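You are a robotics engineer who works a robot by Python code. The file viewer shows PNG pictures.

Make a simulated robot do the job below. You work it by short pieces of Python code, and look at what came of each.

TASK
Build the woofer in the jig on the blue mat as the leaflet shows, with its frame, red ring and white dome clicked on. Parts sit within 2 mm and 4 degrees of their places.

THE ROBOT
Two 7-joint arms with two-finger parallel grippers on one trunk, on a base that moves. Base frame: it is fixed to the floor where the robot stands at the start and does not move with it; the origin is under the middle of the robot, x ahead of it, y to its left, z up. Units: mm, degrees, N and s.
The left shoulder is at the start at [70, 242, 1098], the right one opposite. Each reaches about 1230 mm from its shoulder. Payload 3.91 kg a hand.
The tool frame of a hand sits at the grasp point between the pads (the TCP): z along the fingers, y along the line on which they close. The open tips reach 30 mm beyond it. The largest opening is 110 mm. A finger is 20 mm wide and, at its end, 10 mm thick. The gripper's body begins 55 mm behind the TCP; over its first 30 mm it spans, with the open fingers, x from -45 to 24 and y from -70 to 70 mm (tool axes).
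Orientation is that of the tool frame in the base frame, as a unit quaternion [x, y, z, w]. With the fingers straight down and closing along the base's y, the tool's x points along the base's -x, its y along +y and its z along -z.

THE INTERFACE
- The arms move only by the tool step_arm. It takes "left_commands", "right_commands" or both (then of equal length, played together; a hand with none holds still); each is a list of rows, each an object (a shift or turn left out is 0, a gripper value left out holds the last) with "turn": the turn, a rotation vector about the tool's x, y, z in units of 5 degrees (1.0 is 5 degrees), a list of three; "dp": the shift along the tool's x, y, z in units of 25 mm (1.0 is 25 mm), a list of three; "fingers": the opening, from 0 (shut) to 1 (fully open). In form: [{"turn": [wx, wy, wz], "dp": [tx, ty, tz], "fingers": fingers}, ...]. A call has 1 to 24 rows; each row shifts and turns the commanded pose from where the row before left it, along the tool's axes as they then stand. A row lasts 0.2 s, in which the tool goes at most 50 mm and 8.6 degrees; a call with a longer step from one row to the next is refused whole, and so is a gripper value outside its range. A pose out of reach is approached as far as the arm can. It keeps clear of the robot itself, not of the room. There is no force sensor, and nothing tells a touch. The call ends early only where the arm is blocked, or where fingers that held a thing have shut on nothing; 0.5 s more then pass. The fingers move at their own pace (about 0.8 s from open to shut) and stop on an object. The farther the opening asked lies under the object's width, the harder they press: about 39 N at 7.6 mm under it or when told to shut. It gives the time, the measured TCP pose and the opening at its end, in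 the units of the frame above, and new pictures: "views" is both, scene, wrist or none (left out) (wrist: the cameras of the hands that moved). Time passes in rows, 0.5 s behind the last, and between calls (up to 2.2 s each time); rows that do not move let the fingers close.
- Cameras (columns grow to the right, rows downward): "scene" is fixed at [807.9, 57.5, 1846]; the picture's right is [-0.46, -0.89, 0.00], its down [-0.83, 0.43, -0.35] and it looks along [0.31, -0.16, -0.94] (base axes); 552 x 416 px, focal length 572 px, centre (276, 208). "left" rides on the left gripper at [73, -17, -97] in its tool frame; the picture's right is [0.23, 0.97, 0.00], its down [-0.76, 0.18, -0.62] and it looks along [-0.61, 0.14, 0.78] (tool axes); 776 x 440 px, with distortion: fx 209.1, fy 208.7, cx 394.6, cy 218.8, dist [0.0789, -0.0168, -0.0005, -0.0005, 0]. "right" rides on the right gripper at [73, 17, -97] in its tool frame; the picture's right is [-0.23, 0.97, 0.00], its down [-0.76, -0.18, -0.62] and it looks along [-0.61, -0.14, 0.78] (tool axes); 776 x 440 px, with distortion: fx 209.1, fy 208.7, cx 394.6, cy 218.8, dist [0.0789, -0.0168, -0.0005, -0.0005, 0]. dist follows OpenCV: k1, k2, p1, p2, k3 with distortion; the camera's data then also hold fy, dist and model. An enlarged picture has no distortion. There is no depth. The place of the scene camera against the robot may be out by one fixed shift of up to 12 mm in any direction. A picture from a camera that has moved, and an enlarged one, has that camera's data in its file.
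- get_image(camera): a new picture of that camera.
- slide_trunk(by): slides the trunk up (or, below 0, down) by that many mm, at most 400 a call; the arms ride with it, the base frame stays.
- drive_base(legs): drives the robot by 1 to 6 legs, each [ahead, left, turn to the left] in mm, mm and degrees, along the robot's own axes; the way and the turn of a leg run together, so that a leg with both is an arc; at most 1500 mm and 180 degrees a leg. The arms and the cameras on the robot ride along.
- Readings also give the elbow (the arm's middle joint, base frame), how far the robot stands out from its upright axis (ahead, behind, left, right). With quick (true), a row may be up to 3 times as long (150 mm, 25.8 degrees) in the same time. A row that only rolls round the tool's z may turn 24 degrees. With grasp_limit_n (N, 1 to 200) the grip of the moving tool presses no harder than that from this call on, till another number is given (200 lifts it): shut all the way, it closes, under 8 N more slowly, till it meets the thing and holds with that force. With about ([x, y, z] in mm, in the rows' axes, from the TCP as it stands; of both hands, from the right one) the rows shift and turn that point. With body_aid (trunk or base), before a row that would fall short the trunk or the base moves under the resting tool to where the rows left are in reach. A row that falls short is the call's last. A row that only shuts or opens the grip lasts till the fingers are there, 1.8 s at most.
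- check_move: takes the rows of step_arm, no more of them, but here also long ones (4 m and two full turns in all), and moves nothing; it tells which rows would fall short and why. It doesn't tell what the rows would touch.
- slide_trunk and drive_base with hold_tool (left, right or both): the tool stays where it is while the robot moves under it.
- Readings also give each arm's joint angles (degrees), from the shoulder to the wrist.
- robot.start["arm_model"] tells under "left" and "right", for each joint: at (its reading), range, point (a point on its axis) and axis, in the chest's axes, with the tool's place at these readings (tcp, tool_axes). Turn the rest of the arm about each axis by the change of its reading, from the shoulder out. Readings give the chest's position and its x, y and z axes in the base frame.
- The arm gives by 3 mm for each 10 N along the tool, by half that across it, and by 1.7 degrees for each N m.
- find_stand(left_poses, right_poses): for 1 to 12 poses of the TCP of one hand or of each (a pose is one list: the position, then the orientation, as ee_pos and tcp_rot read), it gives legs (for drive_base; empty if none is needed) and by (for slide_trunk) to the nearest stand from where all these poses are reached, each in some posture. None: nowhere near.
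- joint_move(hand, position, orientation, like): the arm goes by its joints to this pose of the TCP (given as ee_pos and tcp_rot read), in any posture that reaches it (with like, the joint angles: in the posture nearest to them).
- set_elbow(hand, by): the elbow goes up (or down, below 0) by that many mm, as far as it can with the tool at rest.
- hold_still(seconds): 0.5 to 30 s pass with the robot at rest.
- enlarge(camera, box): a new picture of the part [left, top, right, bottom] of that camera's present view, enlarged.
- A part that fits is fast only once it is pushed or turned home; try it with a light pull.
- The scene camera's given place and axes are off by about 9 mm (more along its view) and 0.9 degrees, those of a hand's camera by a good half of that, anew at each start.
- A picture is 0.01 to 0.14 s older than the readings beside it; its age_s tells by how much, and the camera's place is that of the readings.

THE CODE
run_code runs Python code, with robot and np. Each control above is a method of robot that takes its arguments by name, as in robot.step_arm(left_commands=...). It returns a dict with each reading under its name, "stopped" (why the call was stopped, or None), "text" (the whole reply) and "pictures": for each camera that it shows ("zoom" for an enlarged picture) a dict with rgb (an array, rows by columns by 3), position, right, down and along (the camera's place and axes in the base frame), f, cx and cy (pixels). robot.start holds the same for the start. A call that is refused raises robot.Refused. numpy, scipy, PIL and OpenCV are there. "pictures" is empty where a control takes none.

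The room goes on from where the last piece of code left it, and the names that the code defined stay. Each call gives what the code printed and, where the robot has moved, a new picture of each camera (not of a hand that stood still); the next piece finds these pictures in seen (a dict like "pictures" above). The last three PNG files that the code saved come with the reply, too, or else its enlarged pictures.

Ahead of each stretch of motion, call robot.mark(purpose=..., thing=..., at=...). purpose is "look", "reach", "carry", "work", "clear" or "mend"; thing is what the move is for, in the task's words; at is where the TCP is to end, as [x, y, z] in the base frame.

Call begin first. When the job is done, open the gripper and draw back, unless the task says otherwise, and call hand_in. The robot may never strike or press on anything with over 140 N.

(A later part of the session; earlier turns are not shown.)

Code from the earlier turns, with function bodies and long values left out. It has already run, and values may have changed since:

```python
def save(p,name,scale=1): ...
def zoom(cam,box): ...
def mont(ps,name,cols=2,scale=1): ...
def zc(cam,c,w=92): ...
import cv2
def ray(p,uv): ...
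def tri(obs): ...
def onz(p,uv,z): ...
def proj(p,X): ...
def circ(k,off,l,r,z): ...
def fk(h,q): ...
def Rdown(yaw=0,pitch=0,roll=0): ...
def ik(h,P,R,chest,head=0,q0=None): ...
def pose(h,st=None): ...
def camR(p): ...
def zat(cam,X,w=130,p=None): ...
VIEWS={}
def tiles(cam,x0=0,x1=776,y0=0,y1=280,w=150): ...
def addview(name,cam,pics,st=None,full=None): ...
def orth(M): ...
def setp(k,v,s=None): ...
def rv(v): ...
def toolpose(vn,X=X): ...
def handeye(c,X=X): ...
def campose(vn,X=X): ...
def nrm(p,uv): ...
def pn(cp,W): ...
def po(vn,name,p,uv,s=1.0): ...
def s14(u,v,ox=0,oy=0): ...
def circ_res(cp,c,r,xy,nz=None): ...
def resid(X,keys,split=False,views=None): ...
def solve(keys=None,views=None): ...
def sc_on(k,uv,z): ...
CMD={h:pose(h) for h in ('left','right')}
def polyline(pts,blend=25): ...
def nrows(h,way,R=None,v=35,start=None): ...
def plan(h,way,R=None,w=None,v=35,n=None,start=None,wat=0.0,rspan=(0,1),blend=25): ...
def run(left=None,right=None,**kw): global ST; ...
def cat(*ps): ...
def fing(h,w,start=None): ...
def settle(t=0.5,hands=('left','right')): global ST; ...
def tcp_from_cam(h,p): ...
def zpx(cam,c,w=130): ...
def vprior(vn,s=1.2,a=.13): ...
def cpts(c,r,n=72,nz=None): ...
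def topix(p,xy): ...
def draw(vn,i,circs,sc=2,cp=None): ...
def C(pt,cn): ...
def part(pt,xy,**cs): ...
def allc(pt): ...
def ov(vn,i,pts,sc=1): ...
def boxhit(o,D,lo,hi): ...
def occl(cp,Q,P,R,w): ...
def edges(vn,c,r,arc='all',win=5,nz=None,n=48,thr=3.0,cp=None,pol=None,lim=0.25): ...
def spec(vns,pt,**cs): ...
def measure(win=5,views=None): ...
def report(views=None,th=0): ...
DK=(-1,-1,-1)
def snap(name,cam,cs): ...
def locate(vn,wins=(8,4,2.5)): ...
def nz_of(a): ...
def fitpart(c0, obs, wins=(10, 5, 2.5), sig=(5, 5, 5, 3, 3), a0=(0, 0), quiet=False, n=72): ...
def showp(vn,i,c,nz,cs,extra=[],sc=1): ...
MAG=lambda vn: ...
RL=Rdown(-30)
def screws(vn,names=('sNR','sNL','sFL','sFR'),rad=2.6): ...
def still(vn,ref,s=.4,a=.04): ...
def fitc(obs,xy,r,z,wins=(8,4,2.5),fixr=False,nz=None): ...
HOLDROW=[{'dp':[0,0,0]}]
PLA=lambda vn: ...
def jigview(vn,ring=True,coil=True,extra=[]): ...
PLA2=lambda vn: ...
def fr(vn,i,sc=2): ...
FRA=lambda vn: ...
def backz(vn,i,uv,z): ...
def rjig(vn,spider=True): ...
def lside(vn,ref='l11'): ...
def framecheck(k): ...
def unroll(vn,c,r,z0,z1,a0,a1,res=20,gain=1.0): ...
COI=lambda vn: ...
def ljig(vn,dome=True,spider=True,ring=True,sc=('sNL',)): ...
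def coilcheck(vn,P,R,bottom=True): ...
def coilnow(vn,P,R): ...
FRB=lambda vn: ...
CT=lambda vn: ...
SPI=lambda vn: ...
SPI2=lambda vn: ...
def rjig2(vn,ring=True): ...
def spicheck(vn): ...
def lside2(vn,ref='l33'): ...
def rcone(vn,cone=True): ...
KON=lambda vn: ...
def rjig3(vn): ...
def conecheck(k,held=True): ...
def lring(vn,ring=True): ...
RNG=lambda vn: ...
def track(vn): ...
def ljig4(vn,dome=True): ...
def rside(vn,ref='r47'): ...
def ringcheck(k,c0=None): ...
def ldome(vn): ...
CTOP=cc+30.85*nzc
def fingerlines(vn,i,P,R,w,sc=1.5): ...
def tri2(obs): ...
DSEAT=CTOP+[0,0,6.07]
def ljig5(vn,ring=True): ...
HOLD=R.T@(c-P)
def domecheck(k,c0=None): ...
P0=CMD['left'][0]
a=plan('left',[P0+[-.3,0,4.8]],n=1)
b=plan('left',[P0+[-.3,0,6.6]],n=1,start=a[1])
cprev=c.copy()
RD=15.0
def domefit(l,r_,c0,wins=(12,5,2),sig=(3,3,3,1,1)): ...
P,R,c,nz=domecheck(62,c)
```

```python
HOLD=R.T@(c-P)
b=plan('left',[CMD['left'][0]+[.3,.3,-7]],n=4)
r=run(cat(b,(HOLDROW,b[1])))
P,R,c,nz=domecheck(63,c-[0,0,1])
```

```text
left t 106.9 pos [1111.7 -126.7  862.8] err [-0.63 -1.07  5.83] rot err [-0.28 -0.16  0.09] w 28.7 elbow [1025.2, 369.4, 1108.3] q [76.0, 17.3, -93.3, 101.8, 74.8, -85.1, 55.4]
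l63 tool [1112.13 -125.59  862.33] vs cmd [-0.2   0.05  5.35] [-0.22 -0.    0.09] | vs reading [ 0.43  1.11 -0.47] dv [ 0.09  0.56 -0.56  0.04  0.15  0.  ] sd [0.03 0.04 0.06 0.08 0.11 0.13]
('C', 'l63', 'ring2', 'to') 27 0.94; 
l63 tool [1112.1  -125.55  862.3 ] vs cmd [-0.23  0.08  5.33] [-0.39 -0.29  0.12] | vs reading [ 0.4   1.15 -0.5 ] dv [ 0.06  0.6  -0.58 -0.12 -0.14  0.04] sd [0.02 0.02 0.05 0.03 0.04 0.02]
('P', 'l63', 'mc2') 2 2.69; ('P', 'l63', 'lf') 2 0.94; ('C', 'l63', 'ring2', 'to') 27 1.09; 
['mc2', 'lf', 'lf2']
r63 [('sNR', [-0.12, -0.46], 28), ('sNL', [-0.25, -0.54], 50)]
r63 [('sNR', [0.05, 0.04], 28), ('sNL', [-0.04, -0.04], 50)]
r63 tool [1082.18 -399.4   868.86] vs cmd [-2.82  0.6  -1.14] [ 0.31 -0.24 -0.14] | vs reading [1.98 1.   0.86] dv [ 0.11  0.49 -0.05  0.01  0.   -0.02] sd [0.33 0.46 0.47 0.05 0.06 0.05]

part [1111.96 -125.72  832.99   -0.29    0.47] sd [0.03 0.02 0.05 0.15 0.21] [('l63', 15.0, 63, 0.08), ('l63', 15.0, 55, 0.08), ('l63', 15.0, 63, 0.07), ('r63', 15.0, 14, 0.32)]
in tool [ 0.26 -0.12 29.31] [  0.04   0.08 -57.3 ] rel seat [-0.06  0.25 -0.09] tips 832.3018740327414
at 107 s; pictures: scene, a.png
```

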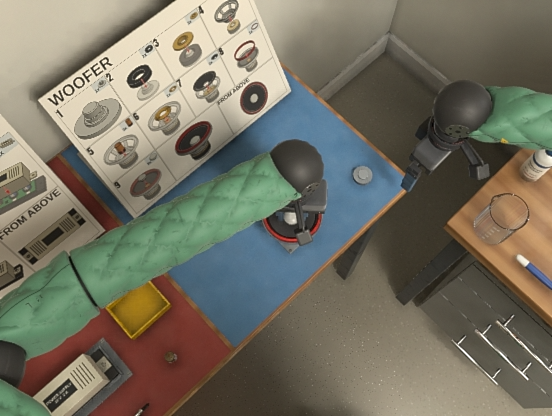

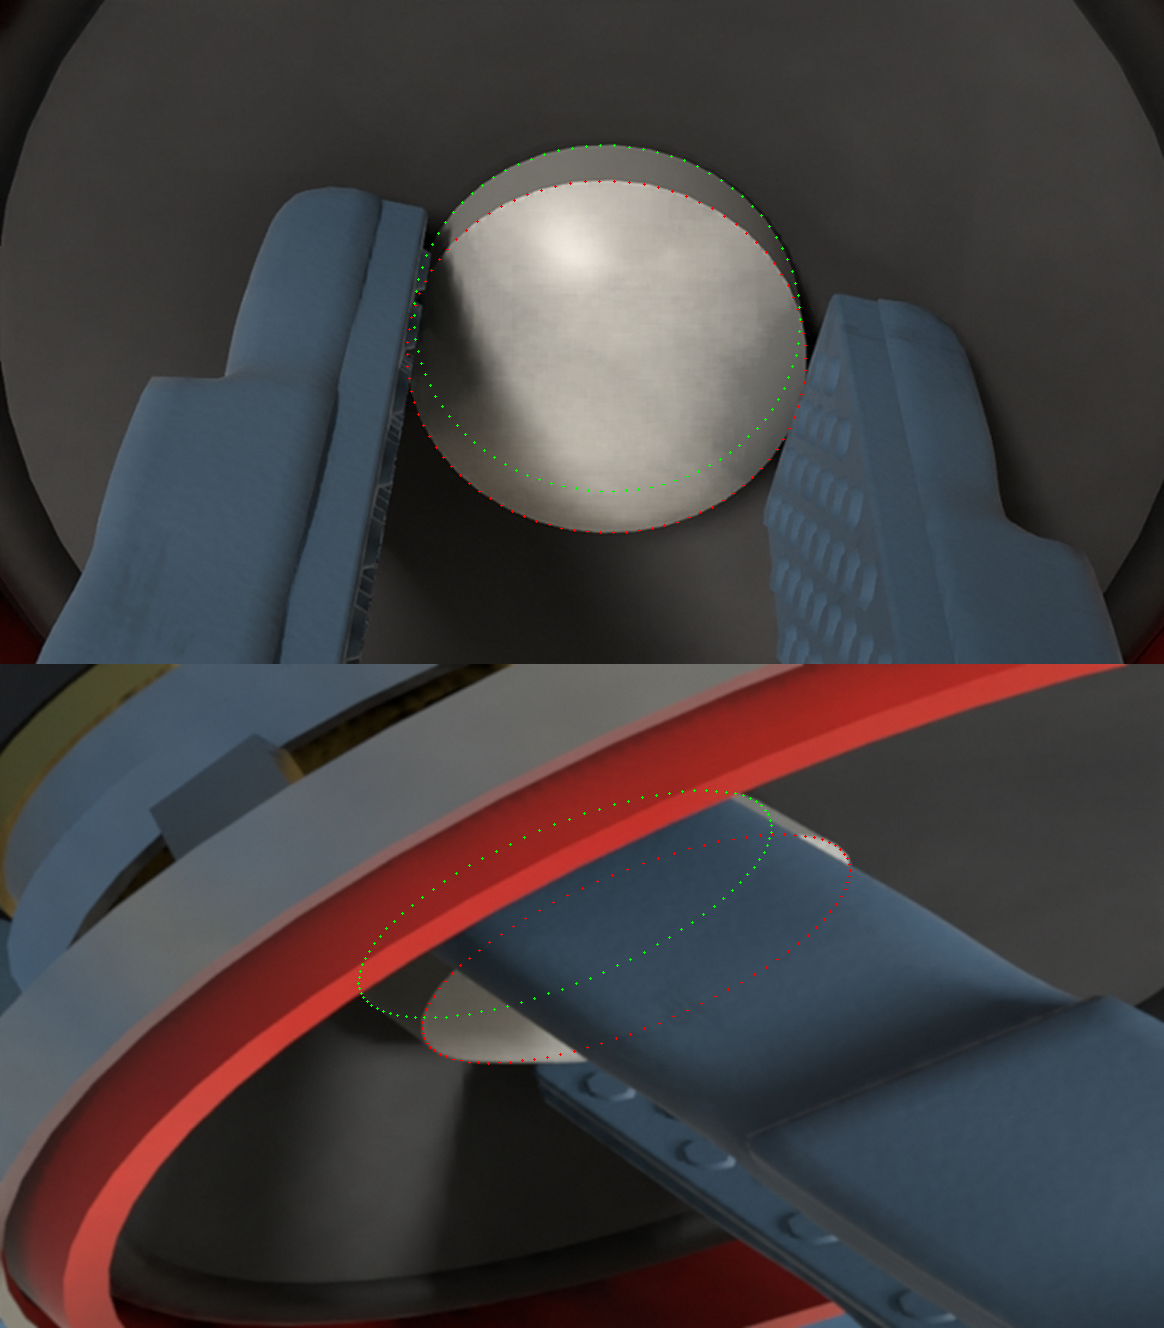

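```python
HOLD=R.T@(c-P);PRESS=CMD['left'][0].copy()
b=plan('left',[CMD['left'][0]+[0,-.1,9.9]],n=4)
r=run(b)
P,R,c,nz=domecheck(64)
cs=[(CTOP,10.87),(c-6.07*nz,10.87,nz)]
im1=draw('r64',5,[],4)['rgb'][350:1100,850:2100];im2=draw('r64',5,cs,4)['rgb'][350:1100,850:2100]
gam=lambda a:(255*(a/255.)**.6).astype(np.uint8)
mont([{'rgb':gam(im1)},{'rgb':gam(im2)}],'b.png',1)
```

```text
left t 108.2 pos [1112.4 -126.7  865.9] err [ 0.07 -0.97 -0.97] rot err [-0.14 -0.08  0.09] w 28.7 elbow [1027.3, 372.7, 1109.2] q [76.2, 17.4, -93.0, 102.2, 75.1, -85.5, 55.6]
l64 tool [1111.66 -125.72  866.95] vs cmd [-0.67  0.01  0.08] [-0.07  0.07  0.06] | vs reading [-0.74  0.98  1.05] dv [-0.5  -0.02  0.59  0.05  0.11 -0.  ] sd [0.04 0.04 0.06 0.08 0.11 0.13]
('C', 'l64', 'ring2', 'to') 27 1.22; 
l64 tool [1111.6  -125.71  866.97] vs cmd [-0.73  0.02  0.09] [-0.15 -0.19  0.26] | vs reading [-0.8   0.99  1.07] dv [-0.56 -0.    0.6  -0.03 -0.15  0.21] sd [0.02 0.02 0.05 0.02 0.04 0.01]
('P', 'l64', 'lf') 2 1.13; ('P', 'l64', 'lf2') 2 1.02; ('C', 'l64', 'ring2', 'to') 28 1.28; 
['mc2', 'lf', 'lf2']
r64 [('sNR', [-0.35, -0.8], 25), ('sNL', [-0.43, -0.98], 48)]
r64 [('sNR', [0.04, 0.03], 25), ('sNL', [-0.04, -0.04], 48)]
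r64 tool [1082.28 -399.38  869.1 ] vs cmd [-2.72  0.62 -0.9 ] [ 0.31 -0.24 -0.14] | vs reading [1.88 0.92 1.  ] dv [ 0.21  0.51  0.2   0.01  0.   -0.02] sd [0.33 0.46 0.47 0.05 0.06 0.05]

part [1111.16 -125.66  838.23   -0.28    0.37] sd [0.03 0.02 0.05 0.15 0.22] [('l64', 15.0, 62, 0.11), ('l64', 15.0, 55, 0.22), ('l64', 15.0, 63, 0.1), ('r64', 15.0, 15, 0.33)]
in tool [ 0.52 -0.16 28.74] [  0.19   0.14 -57.3 ] rel seat [-0.86  0.31  5.15] tips 836.9657592013344
at 108 s; pictures: scene, left, a.png, b.png
```

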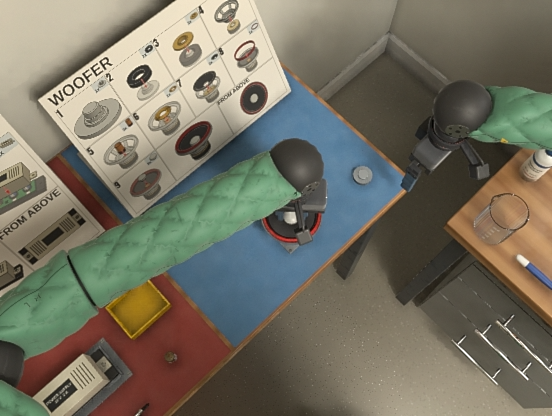

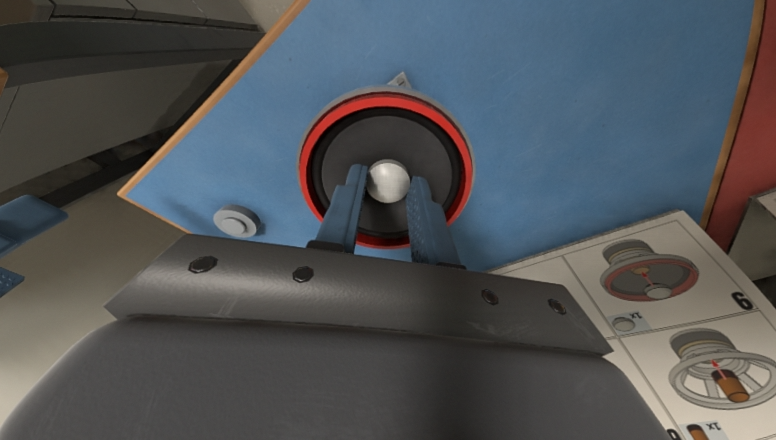

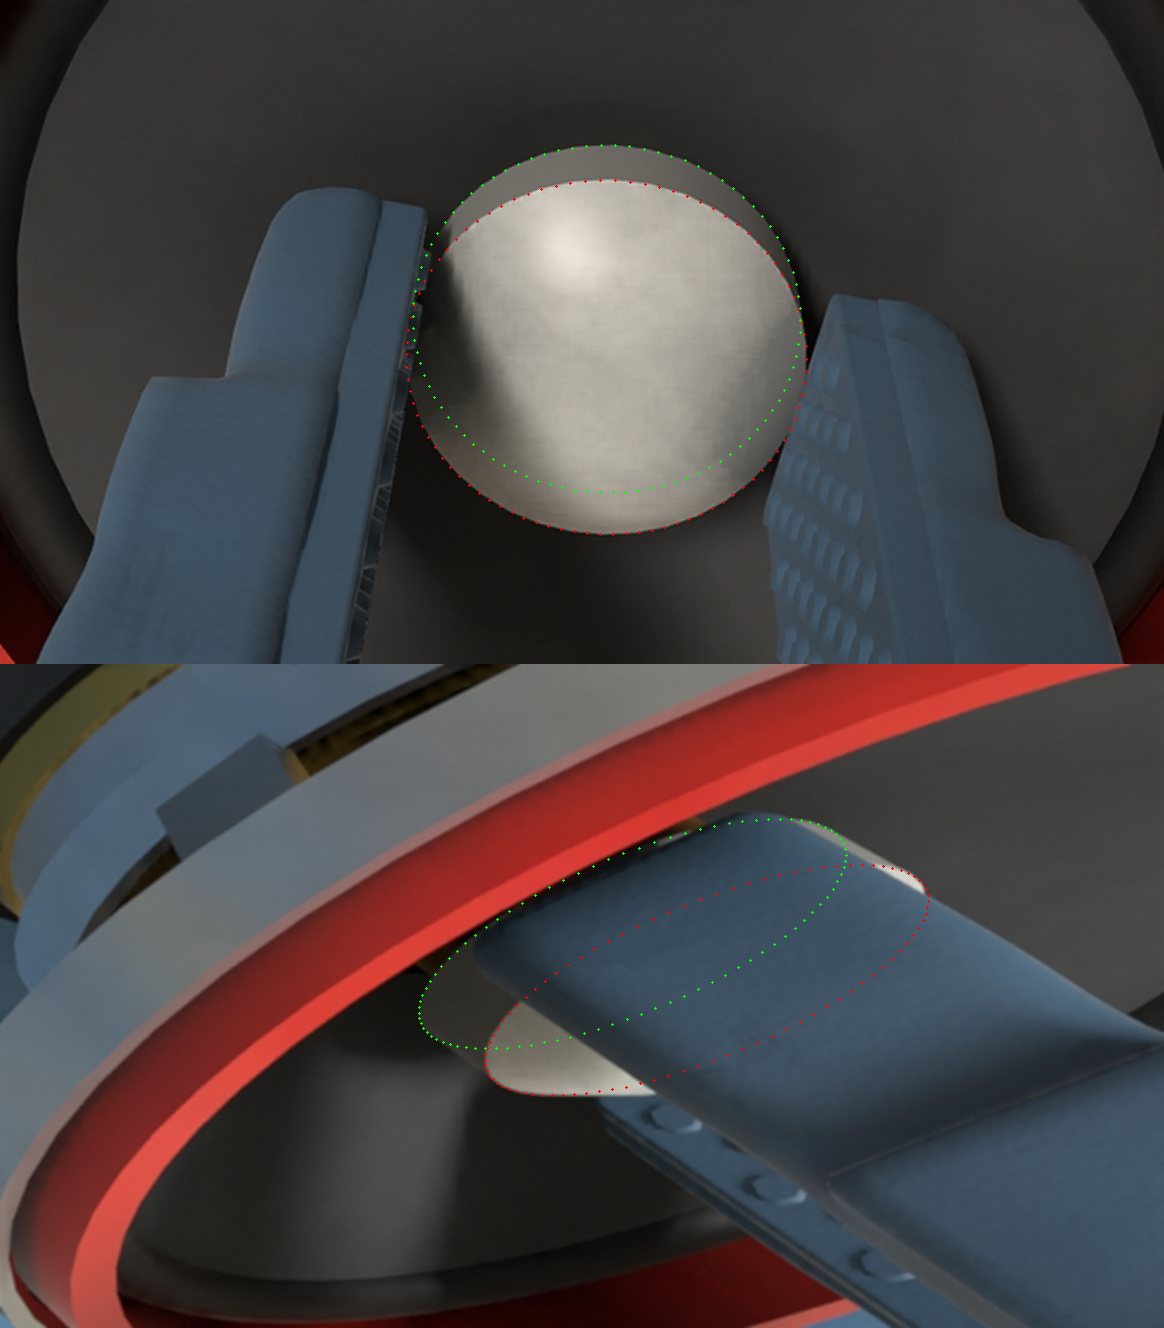

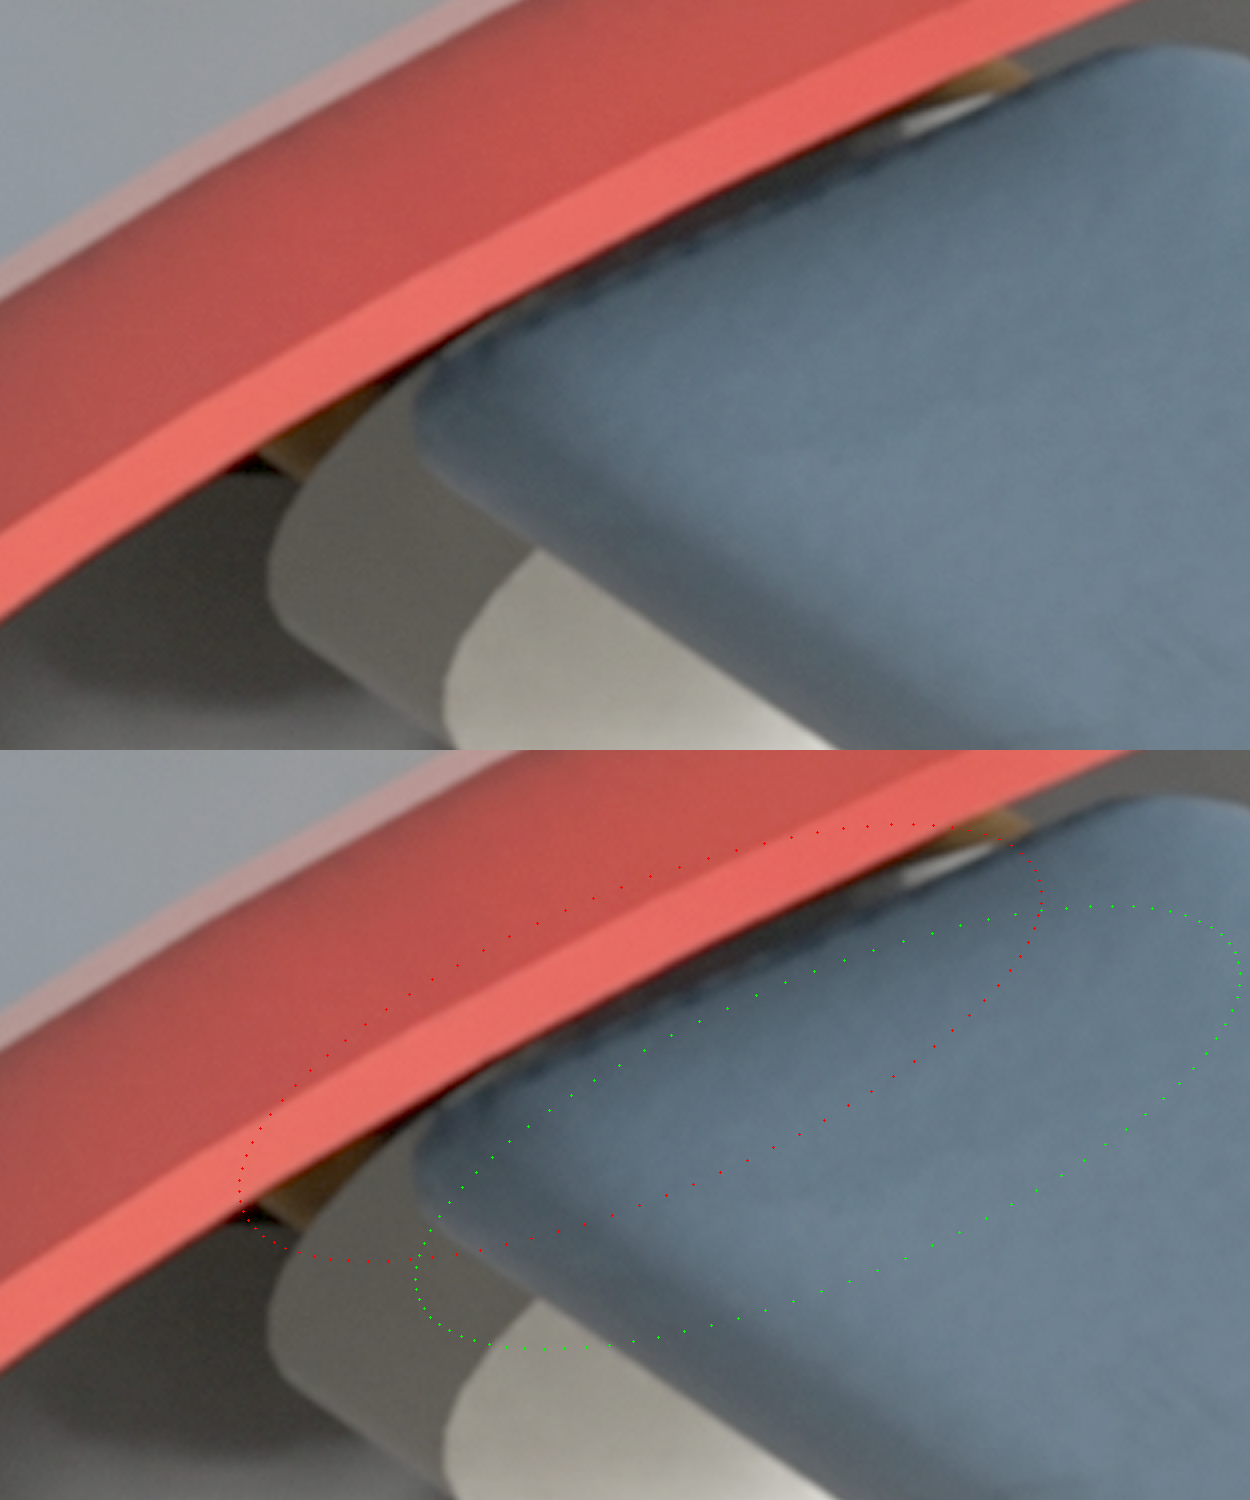

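```python
import inspect
tg=CMD['left'][0]+np.array([.3,0,-5.4])
robot.mark(purpose='work',thing='white dome',at=tg.tolist())
run(plan('left',[tg],n=3))
out=domecheck(65)
```

```text
left t 109.1 pos [1111.7 -125.6  862.9] err [-0.93  0.13  1.43] rot err [-0.03 -0.11  0.09] w 28.7 elbow [1026.8, 370.6, 1108.2] q [76.0, 17.3, -93.1, 101.9, 74.8, -85.4, 55.5]
l65 tool [1111.87 -126.08  862.49] vs cmd [-0.76 -0.34  1.02] [-0.04  0.06  0.06] | vs reading [ 0.17 -0.48 -0.41] dv [ 0.2  -0.68 -0.56  0.02  0.14  0.  ] sd [0.03 0.04 0.06 0.08 0.1  0.13]
('C', 'l65', 'ring2', 'to') 28 1.21; 
l65 tool [1111.85 -126.07  862.51] vs cmd [-0.78 -0.34  1.04] [-0.07 -0.04  0.23] | vs reading [ 0.15 -0.47 -0.39] dv [ 0.18 -0.67 -0.54 -0.01  0.04  0.17] sd [0.02 0.02 0.05 0.05 0.06 0.02]
('P', 'l65', 'lf2') 2 1.56; ('C', 'l65', 'ring2', 'to') 28 1.12; 
['lf', 'lf2']
r65 [('sNR', [-0.3, -0.44], 26), ('sNL', [-0.41, -0.57], 50)]
r65 [('sNR', [0.05, 0.03], 26), ('sNL', [-0.04, -0.05], 50)]
r65 tool [1082.3  -399.55  868.95] vs cmd [-2.7   0.45 -1.05] [ 0.31 -0.24 -0.14] | vs reading [2.   0.85 0.85] dv [ 0.23  0.35  0.05  0.01  0.   -0.02] sd [0.33 0.46 0.47 0.05 0.06 0.05]

part [1111.31 -125.98  833.81   -0.47    0.45] sd [0.03 0.02 0.05 0.16 0.23] [('l65', 15.0, 62, 0.12), ('l65', 15.0, 55, 0.29), ('l65', 15.0, 63, 0.16), ('r65', 15.0, 15, 0.37)]
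in tool [ 0.54 -0.17 28.7 ] [  0.56   0.11 -57.29] rel seat [-0.71 -0.02  0.74] tips 832.5119798776778
at 109 s; pictures: scene, left, a.png
```

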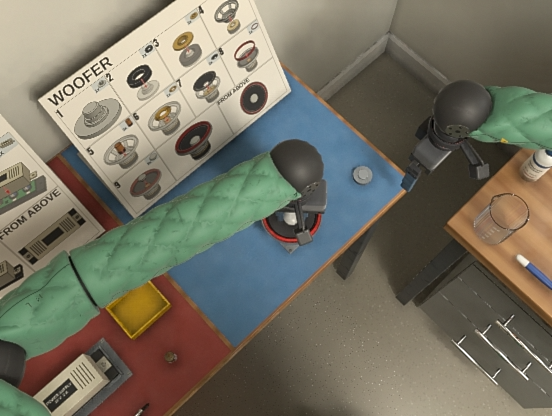

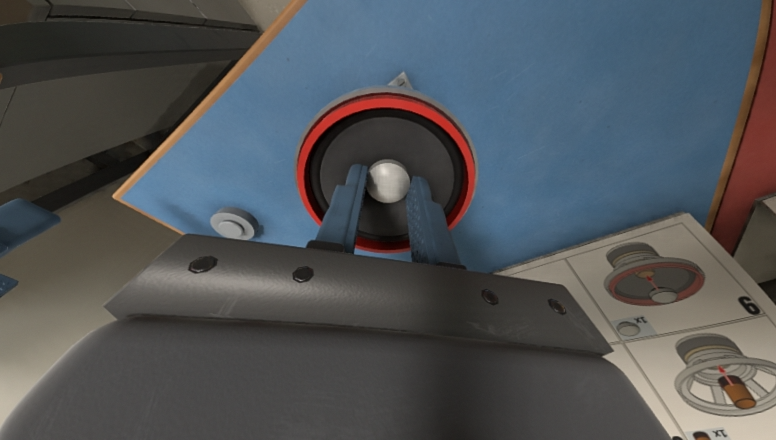

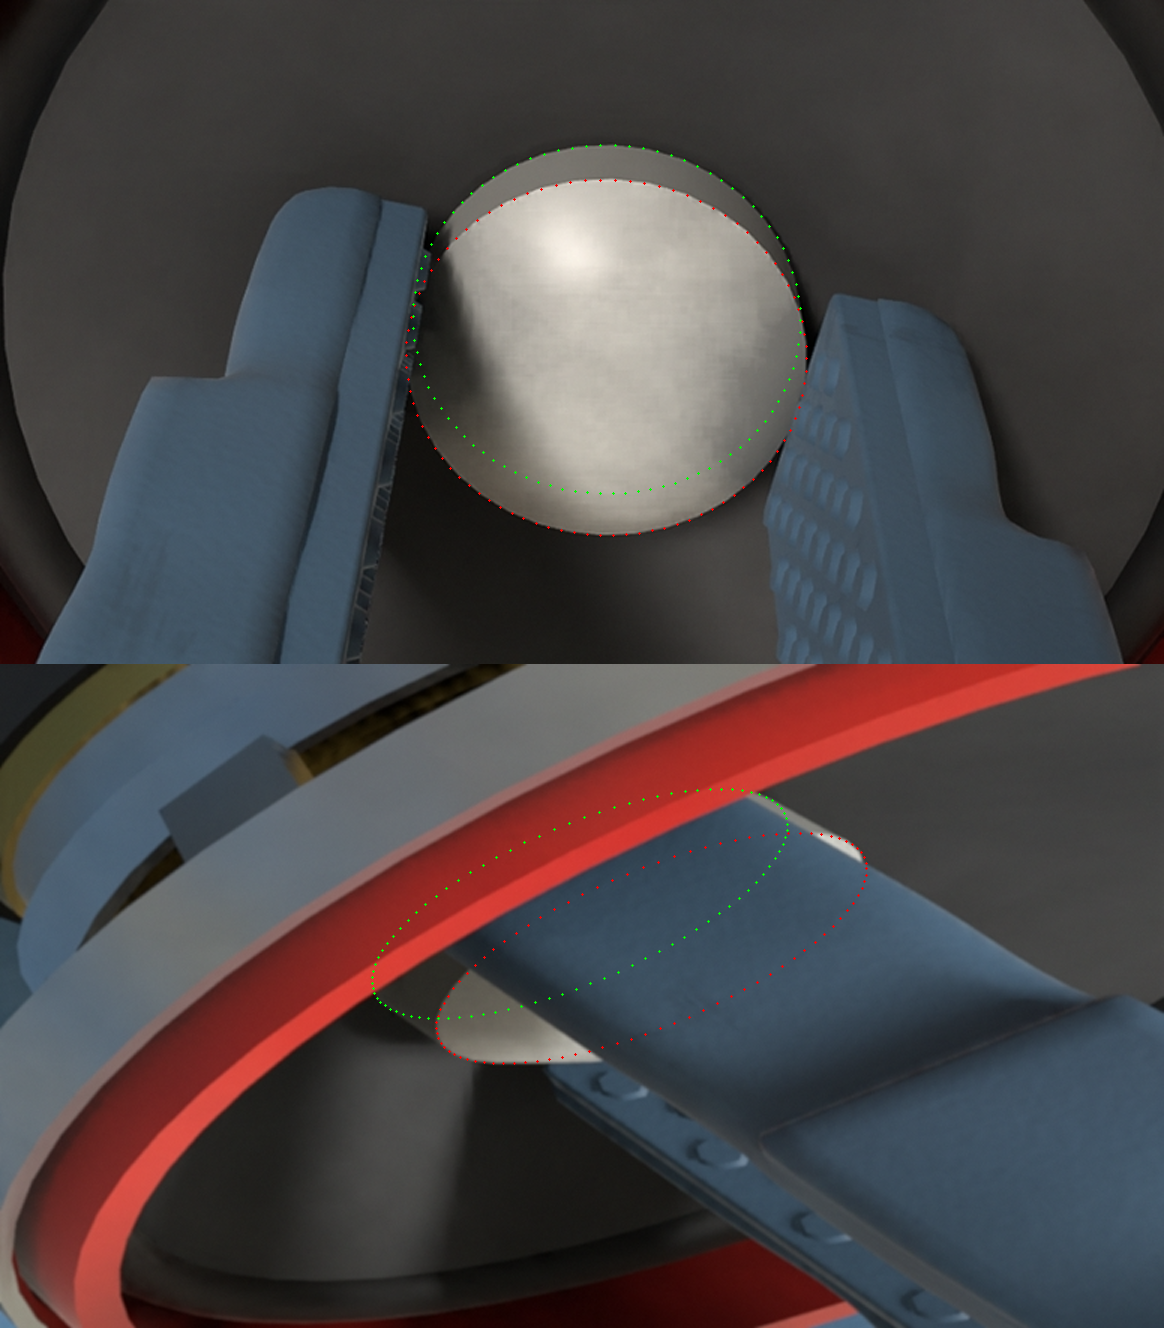

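```python
print([k for k in VIEWS if k[0]=='l'][-10:])
for k in (61,62,63,64,65):
    try:
        print(k)
        domefit('l%d'%k,'r%d'%k,np.array([1111.7,-126,834.0 if k!=64 else 838]))
    except Exception as e: print(k,repr(e))
```

```text
['l56', 'l57', 'l58', 'l59', 'l60', 'l61', 'l62', 'l63', 'l64', 'l65']
61
part [1112.01 -126.23  834.28   -0.26    0.22] sd [0.02 0.02 0.05 0.15 0.21] [('l61', 15.0, 67, 0.09), ('l61', 15.0, 55, 0.09), ('l61', 15.0, 63, 0.08), ('r61', 15.0, 14, 0.1)]
in tool [ 0.41  0.34 28.83] [  0.36  -0.11 -57.29] rel seat [-0.01 -0.27  1.2 ] tips 833.1107562255671
62
part [1111.84 -126.27  834.53   -0.36    0.33] sd [0.02 0.02 0.05 0.15 0.22] [('l62', 15.0, 62, 0.1), ('l62', 15.0, 55, 0.21), ('l62', 15.0, 63, 0.14), ('r62', 15.0, 15, 0.12)]
in tool [ 0.19 -0.09 29.57] [  0.14  -0.01 -57.3 ] rel seat [-0.18 -0.3   1.45] tips 834.1001869195994
63
part [1111.96 -125.72  832.99   -0.29    0.47] sd [0.03 0.02 0.05 0.15 0.21] [('l63', 15.0, 63, 0.08), ('l63', 15.0, 55, 0.08), ('l63', 15.0, 63, 0.07), ('r63', 15.0, 14, 0.32)]
in tool [ 0.27 -0.12 29.31] [  0.04   0.08 -57.3 ] rel seat [-0.06  0.25 -0.09] tips 832.3018740327414
64
part [1111.16 -125.66  838.23   -0.28    0.37] sd [0.03 0.02 0.05 0.15 0.22] [('l64', 15.0, 62, 0.11), ('l64', 15.0, 55, 0.22), ('l64', 15.0, 63, 0.1), ('r64', 15.0, 15, 0.33)]
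in tool [ 0.52 -0.16 28.74] [  0.19   0.14 -57.3 ] rel seat [-0.86  0.31  5.15] tips 836.9657592013344
65
part [1111.31 -125.98  833.81   -0.47    0.45] sd [0.03 0.02 0.05 0.16 0.23] [('l65', 15.0, 62, 0.12), ('l65', 15.0, 55, 0.29), ('l65', 15.0, 63, 0.16), ('r65', 15.0, 15, 0.37)]
in tool [ 0.54 -0.17 28.7 ] [  0.56   0.11 -57.29] rel seat [-0.71 -0.02  0.74] tips 832.5119798776778
at 109 s; pictures: a.png
```

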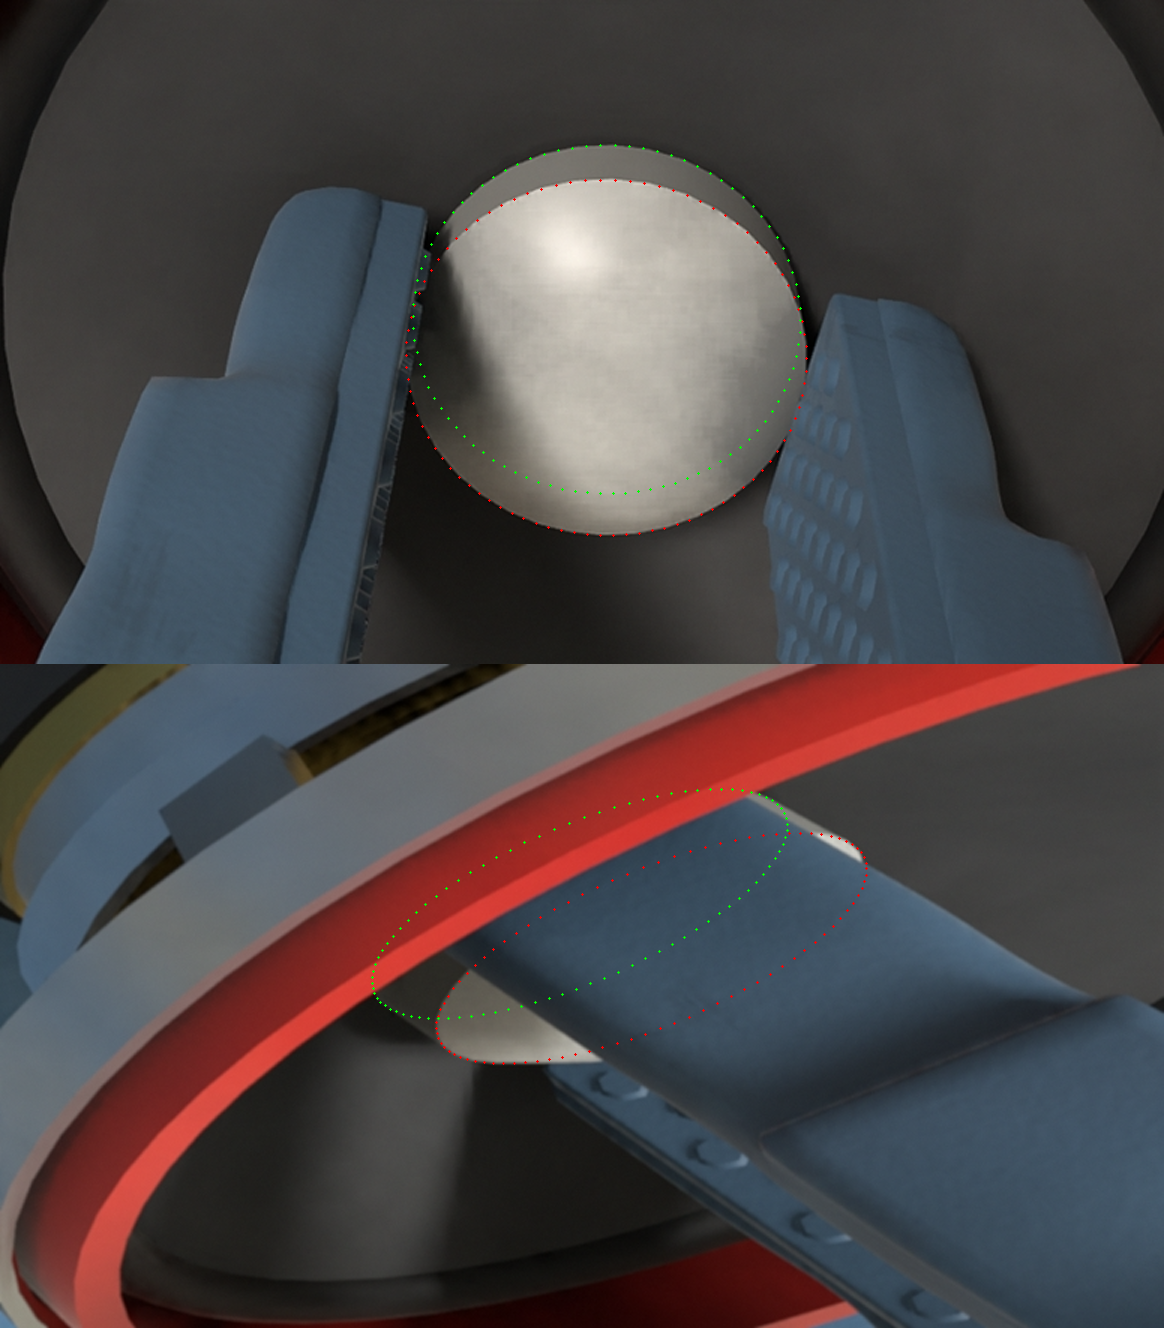

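```python
robot.mark(purpose='clear',thing='white dome',at=CMD['left'][0].tolist())
run(fing('left',32.5))
out=domecheck(66,np.array([1111.7,-126,833.3]))
```

```text
left t 109.8 pos [1111.6 -126.9  862.4] err [-1.03 -1.17  0.93] rot err [0.   0.   0.09] w 32.6 elbow [1025.7, 372.2, 1107.2] q [76.0, 17.2, -93.1, 102.0, 74.9, -85.4, 55.6]
l66 tool [1110.85 -126.24  862.76] vs cmd [-1.77 -0.5   1.29] [-0.02  0.17  0.12] | vs reading [-0.75  0.66  0.36] dv [-0.05 -0.5  -0.09  0.06  0.15 -0.  ] sd [0.03 0.04 0.06 0.09 0.11 0.13]
('C', 'l66', 'ring2', 'to') 27 1.24; 
l66 tool [1110.81 -126.25  862.84] vs cmd [-1.82 -0.52  1.36] [-0.04 -0.04  0.23] | vs reading [-0.79  0.65  0.44] dv [-0.1  -0.52 -0.02  0.04 -0.06  0.11] sd [0.02 0.02 0.06 0.05 0.06 0.02]
('P', 'l66', 'lf2') 2 1.42; ('C', 'l66', 'ring2', 'to') 26 1.14; 
['lf', 'lf2']
r66 [('sNR', [-0.21, -0.57], 26), ('sNL', [-0.32, -0.68], 45)]
r66 [('sNR', [0.05, 0.03], 26), ('sNL', [-0.04, -0.04], 45)]
r66 tool [1082.23 -399.37  868.92] vs cmd [-2.77  0.63 -1.08] [ 0.31 -0.24 -0.14] | vs reading [1.93 0.93 0.92] dv [ 0.16  0.52  0.02  0.01  0.   -0.02] sd [0.33 0.46 0.47 0.05 0.06 0.05]

part [1111.77 -126.52  833.62    0.28    0.04] sd [0.03 0.02 0.06 0.15 0.21] [('l66', 15.0, 67, 0.11), ('l66', 15.0, 56, 0.27), ('l66', 15.0, 63, 0.12), ('r66', 15.0, 14, 0.46)]
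in tool [-0.94  0.25 29.22] [ -0.28   0.16 -57.29] rel seat [-0.25 -0.55  0.54] tips 832.836570247732
at 110 s; pictures: scene, left, a.png
```

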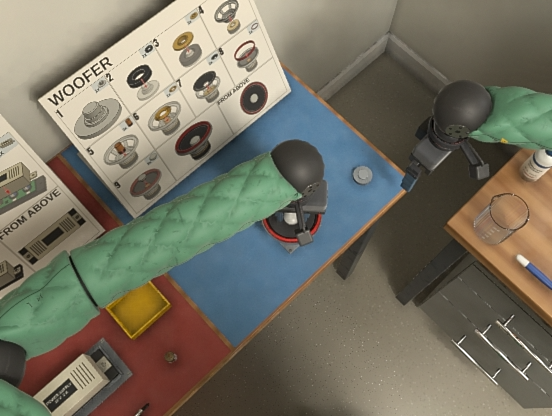

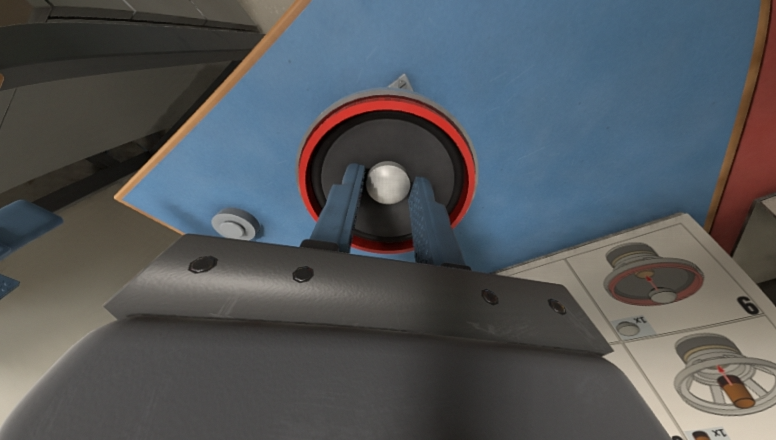

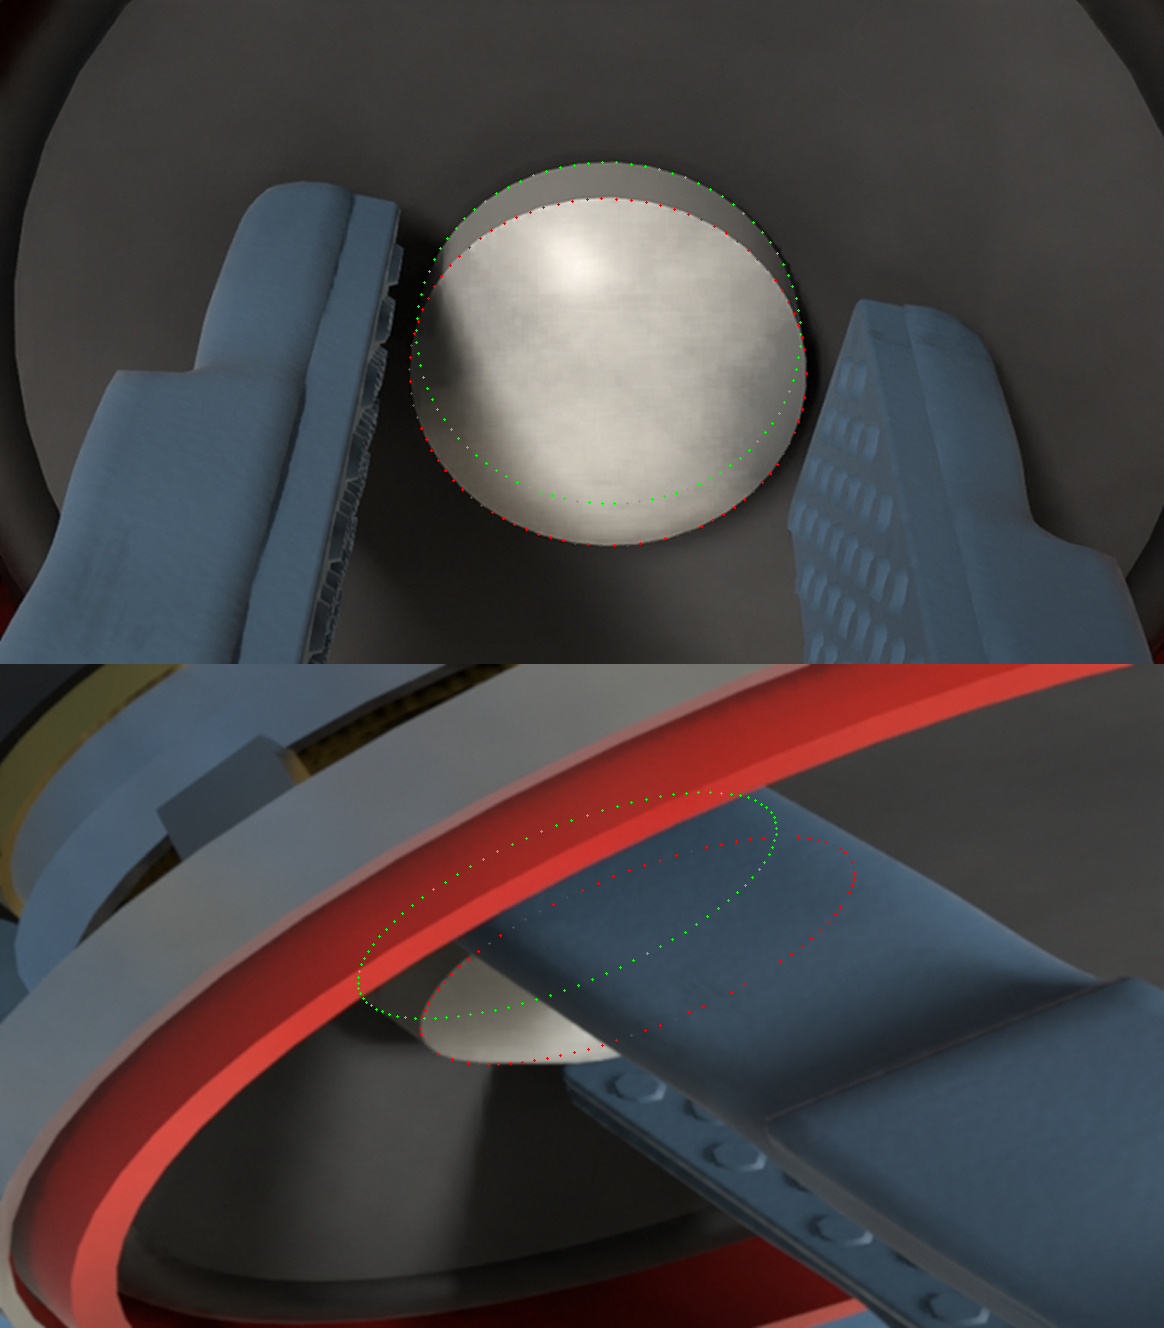

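```python
for k in range(56,67):
    for s in 'lr':
        n=s+str(k)
        if n in VIEWS: print(n,len(VIEWS[n]['pics']),toolpose(n)[0] if s=='l' else '', VIEWS[n].get('w'))
```

```text
l56 6 [1251.86   13.78  819.21] 38.1
r56 1  110.1
l57 5 [1251.02   13.94  818.26] 28.3
l58 9 [1111.91 -125.67  870.79] 32.3
r58 6  110.1
l59 9 [1111.3  -125.16  862.44] 32.3
r59 6  110.1
l60 9 [1111.22 -125.53  861.45] 32.3
r60 6  110.1
l61 9 [1112.26 -126.67  863.11] 36.3
r61 6  110.1
l62 9 [1111.94 -126.14  864.1 ] 32.7
r62 6  110.1
l63 9 [1112.1  -125.55  862.3 ] 32.7
r63 6  110.1
l64 9 [1111.6  -125.71  866.97] 32.7
r64 6  110.1
l65 9 [1111.85 -126.07  862.51] 32.7
r65 6  110.1
l66 9 [1110.81 -126.25  862.84] 36.6
r66 6  110.1
at 110 s; pictures: none, as the robot has not moved
```

```python
def crop(vn,i,box,sc=6,g=.55):
    a=VIEWS[vn]['pics'][i]['rgb'][box[1]:box[3],box[0]:box[2]].astype(float)/255
    a=(a**g*255).astype(np.uint8)
    a=cv2.resize(a,None,fx=sc,fy=sc,interpolation=cv2.INTER_CUBIC)
    cv2.putText(a,vn,(10,30),0,1,(255,255,0),2)
    return {'rgb':a}
mont([crop('r%d'%k,5,(220,160,360,290),4) for k in (58,59,60,61,62,63,64,65,66)],'a.png',3)
```

```text
at 110 s; pictures: a.png
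```

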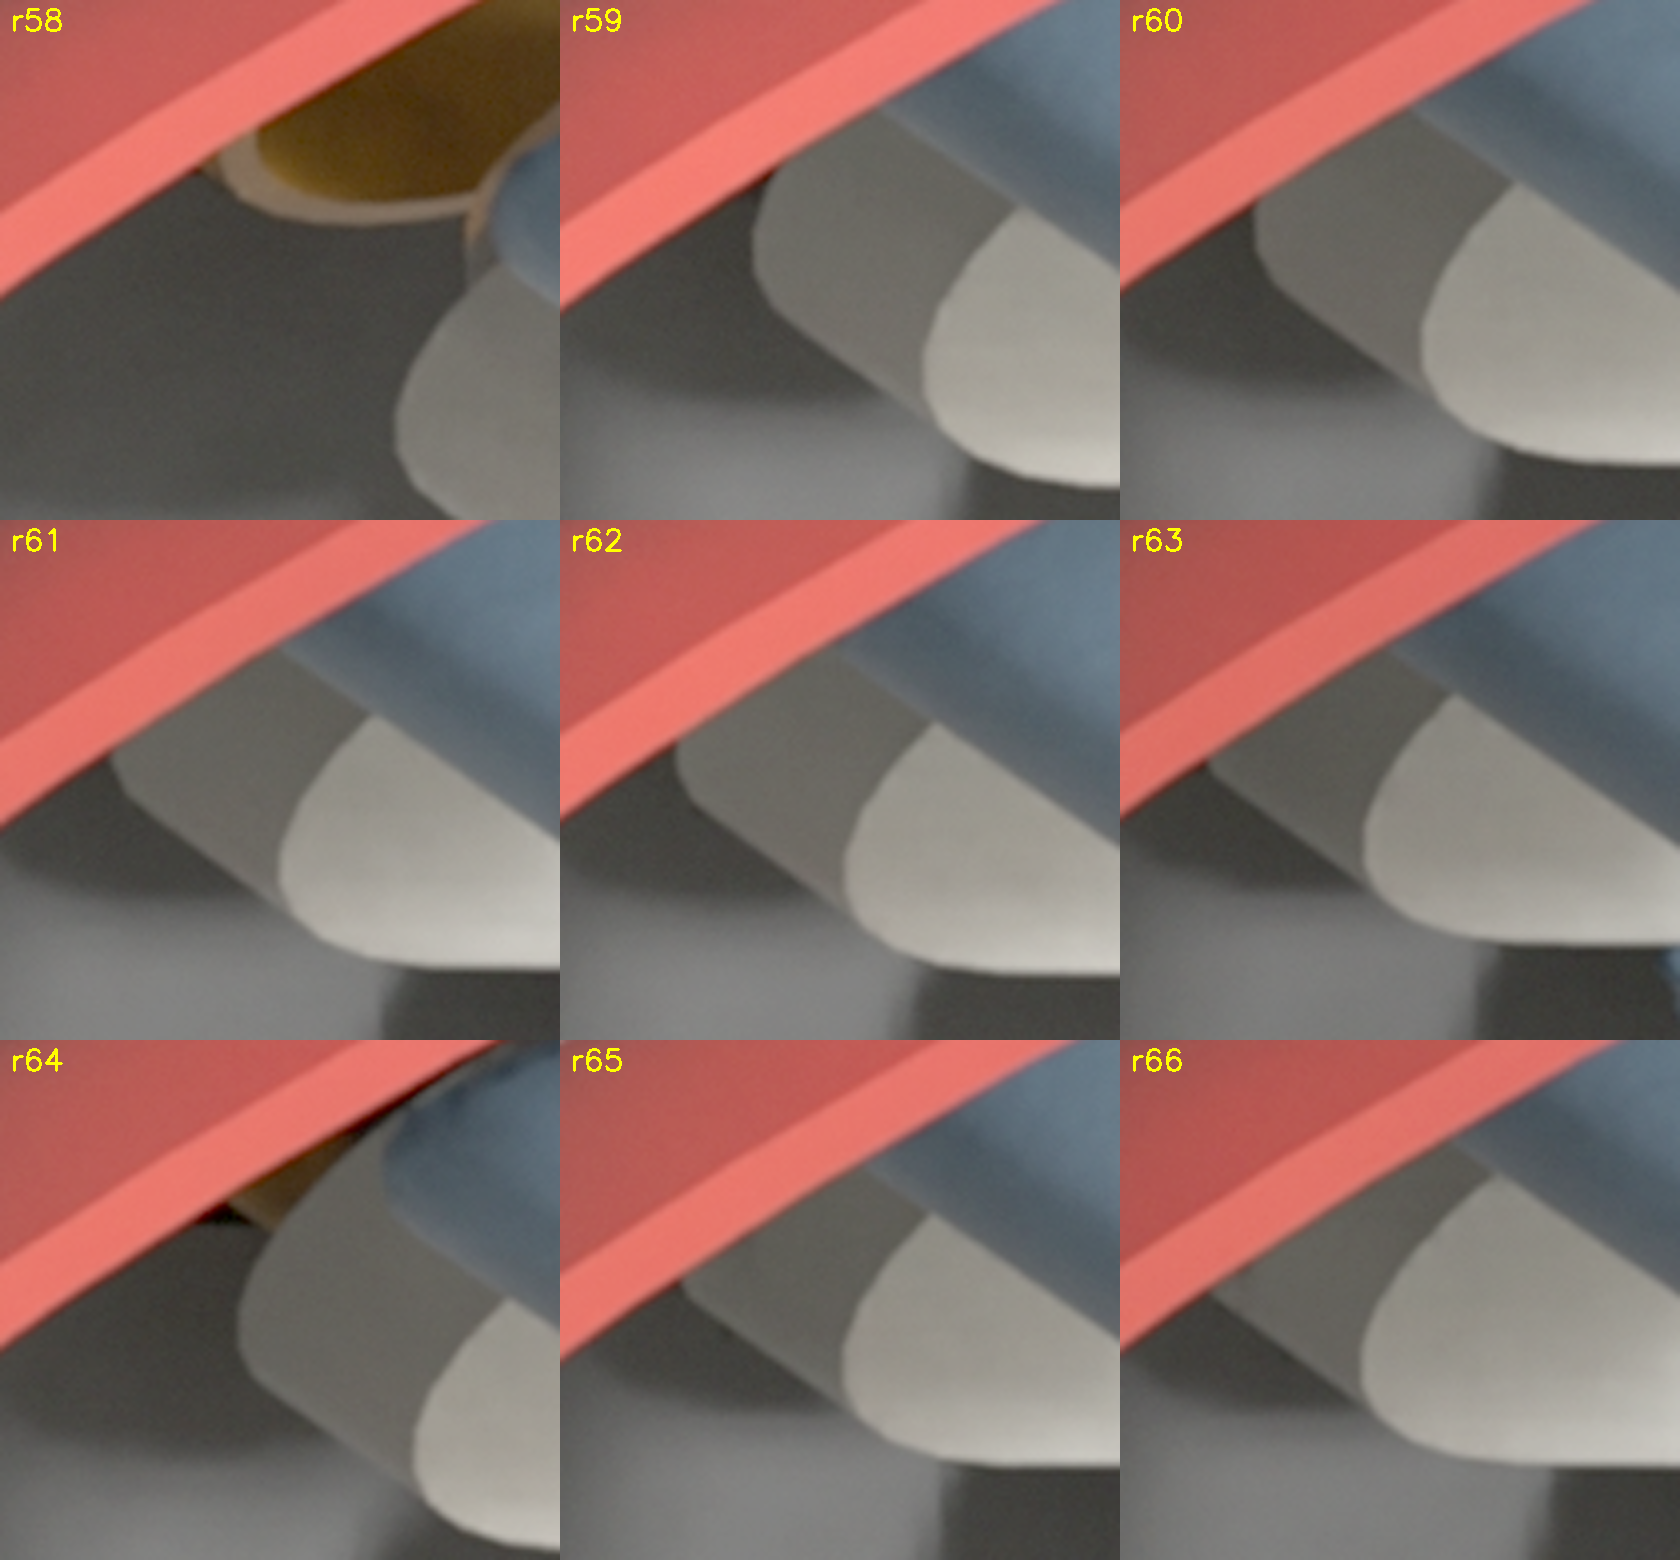

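```python
mont([crop('r58',5,(240,60,660,330),3,.6),crop('r64',5,(240,60,660,330),3,.6)],'a.png',1)
```

```text
at 110 s; pictures: a.png
```

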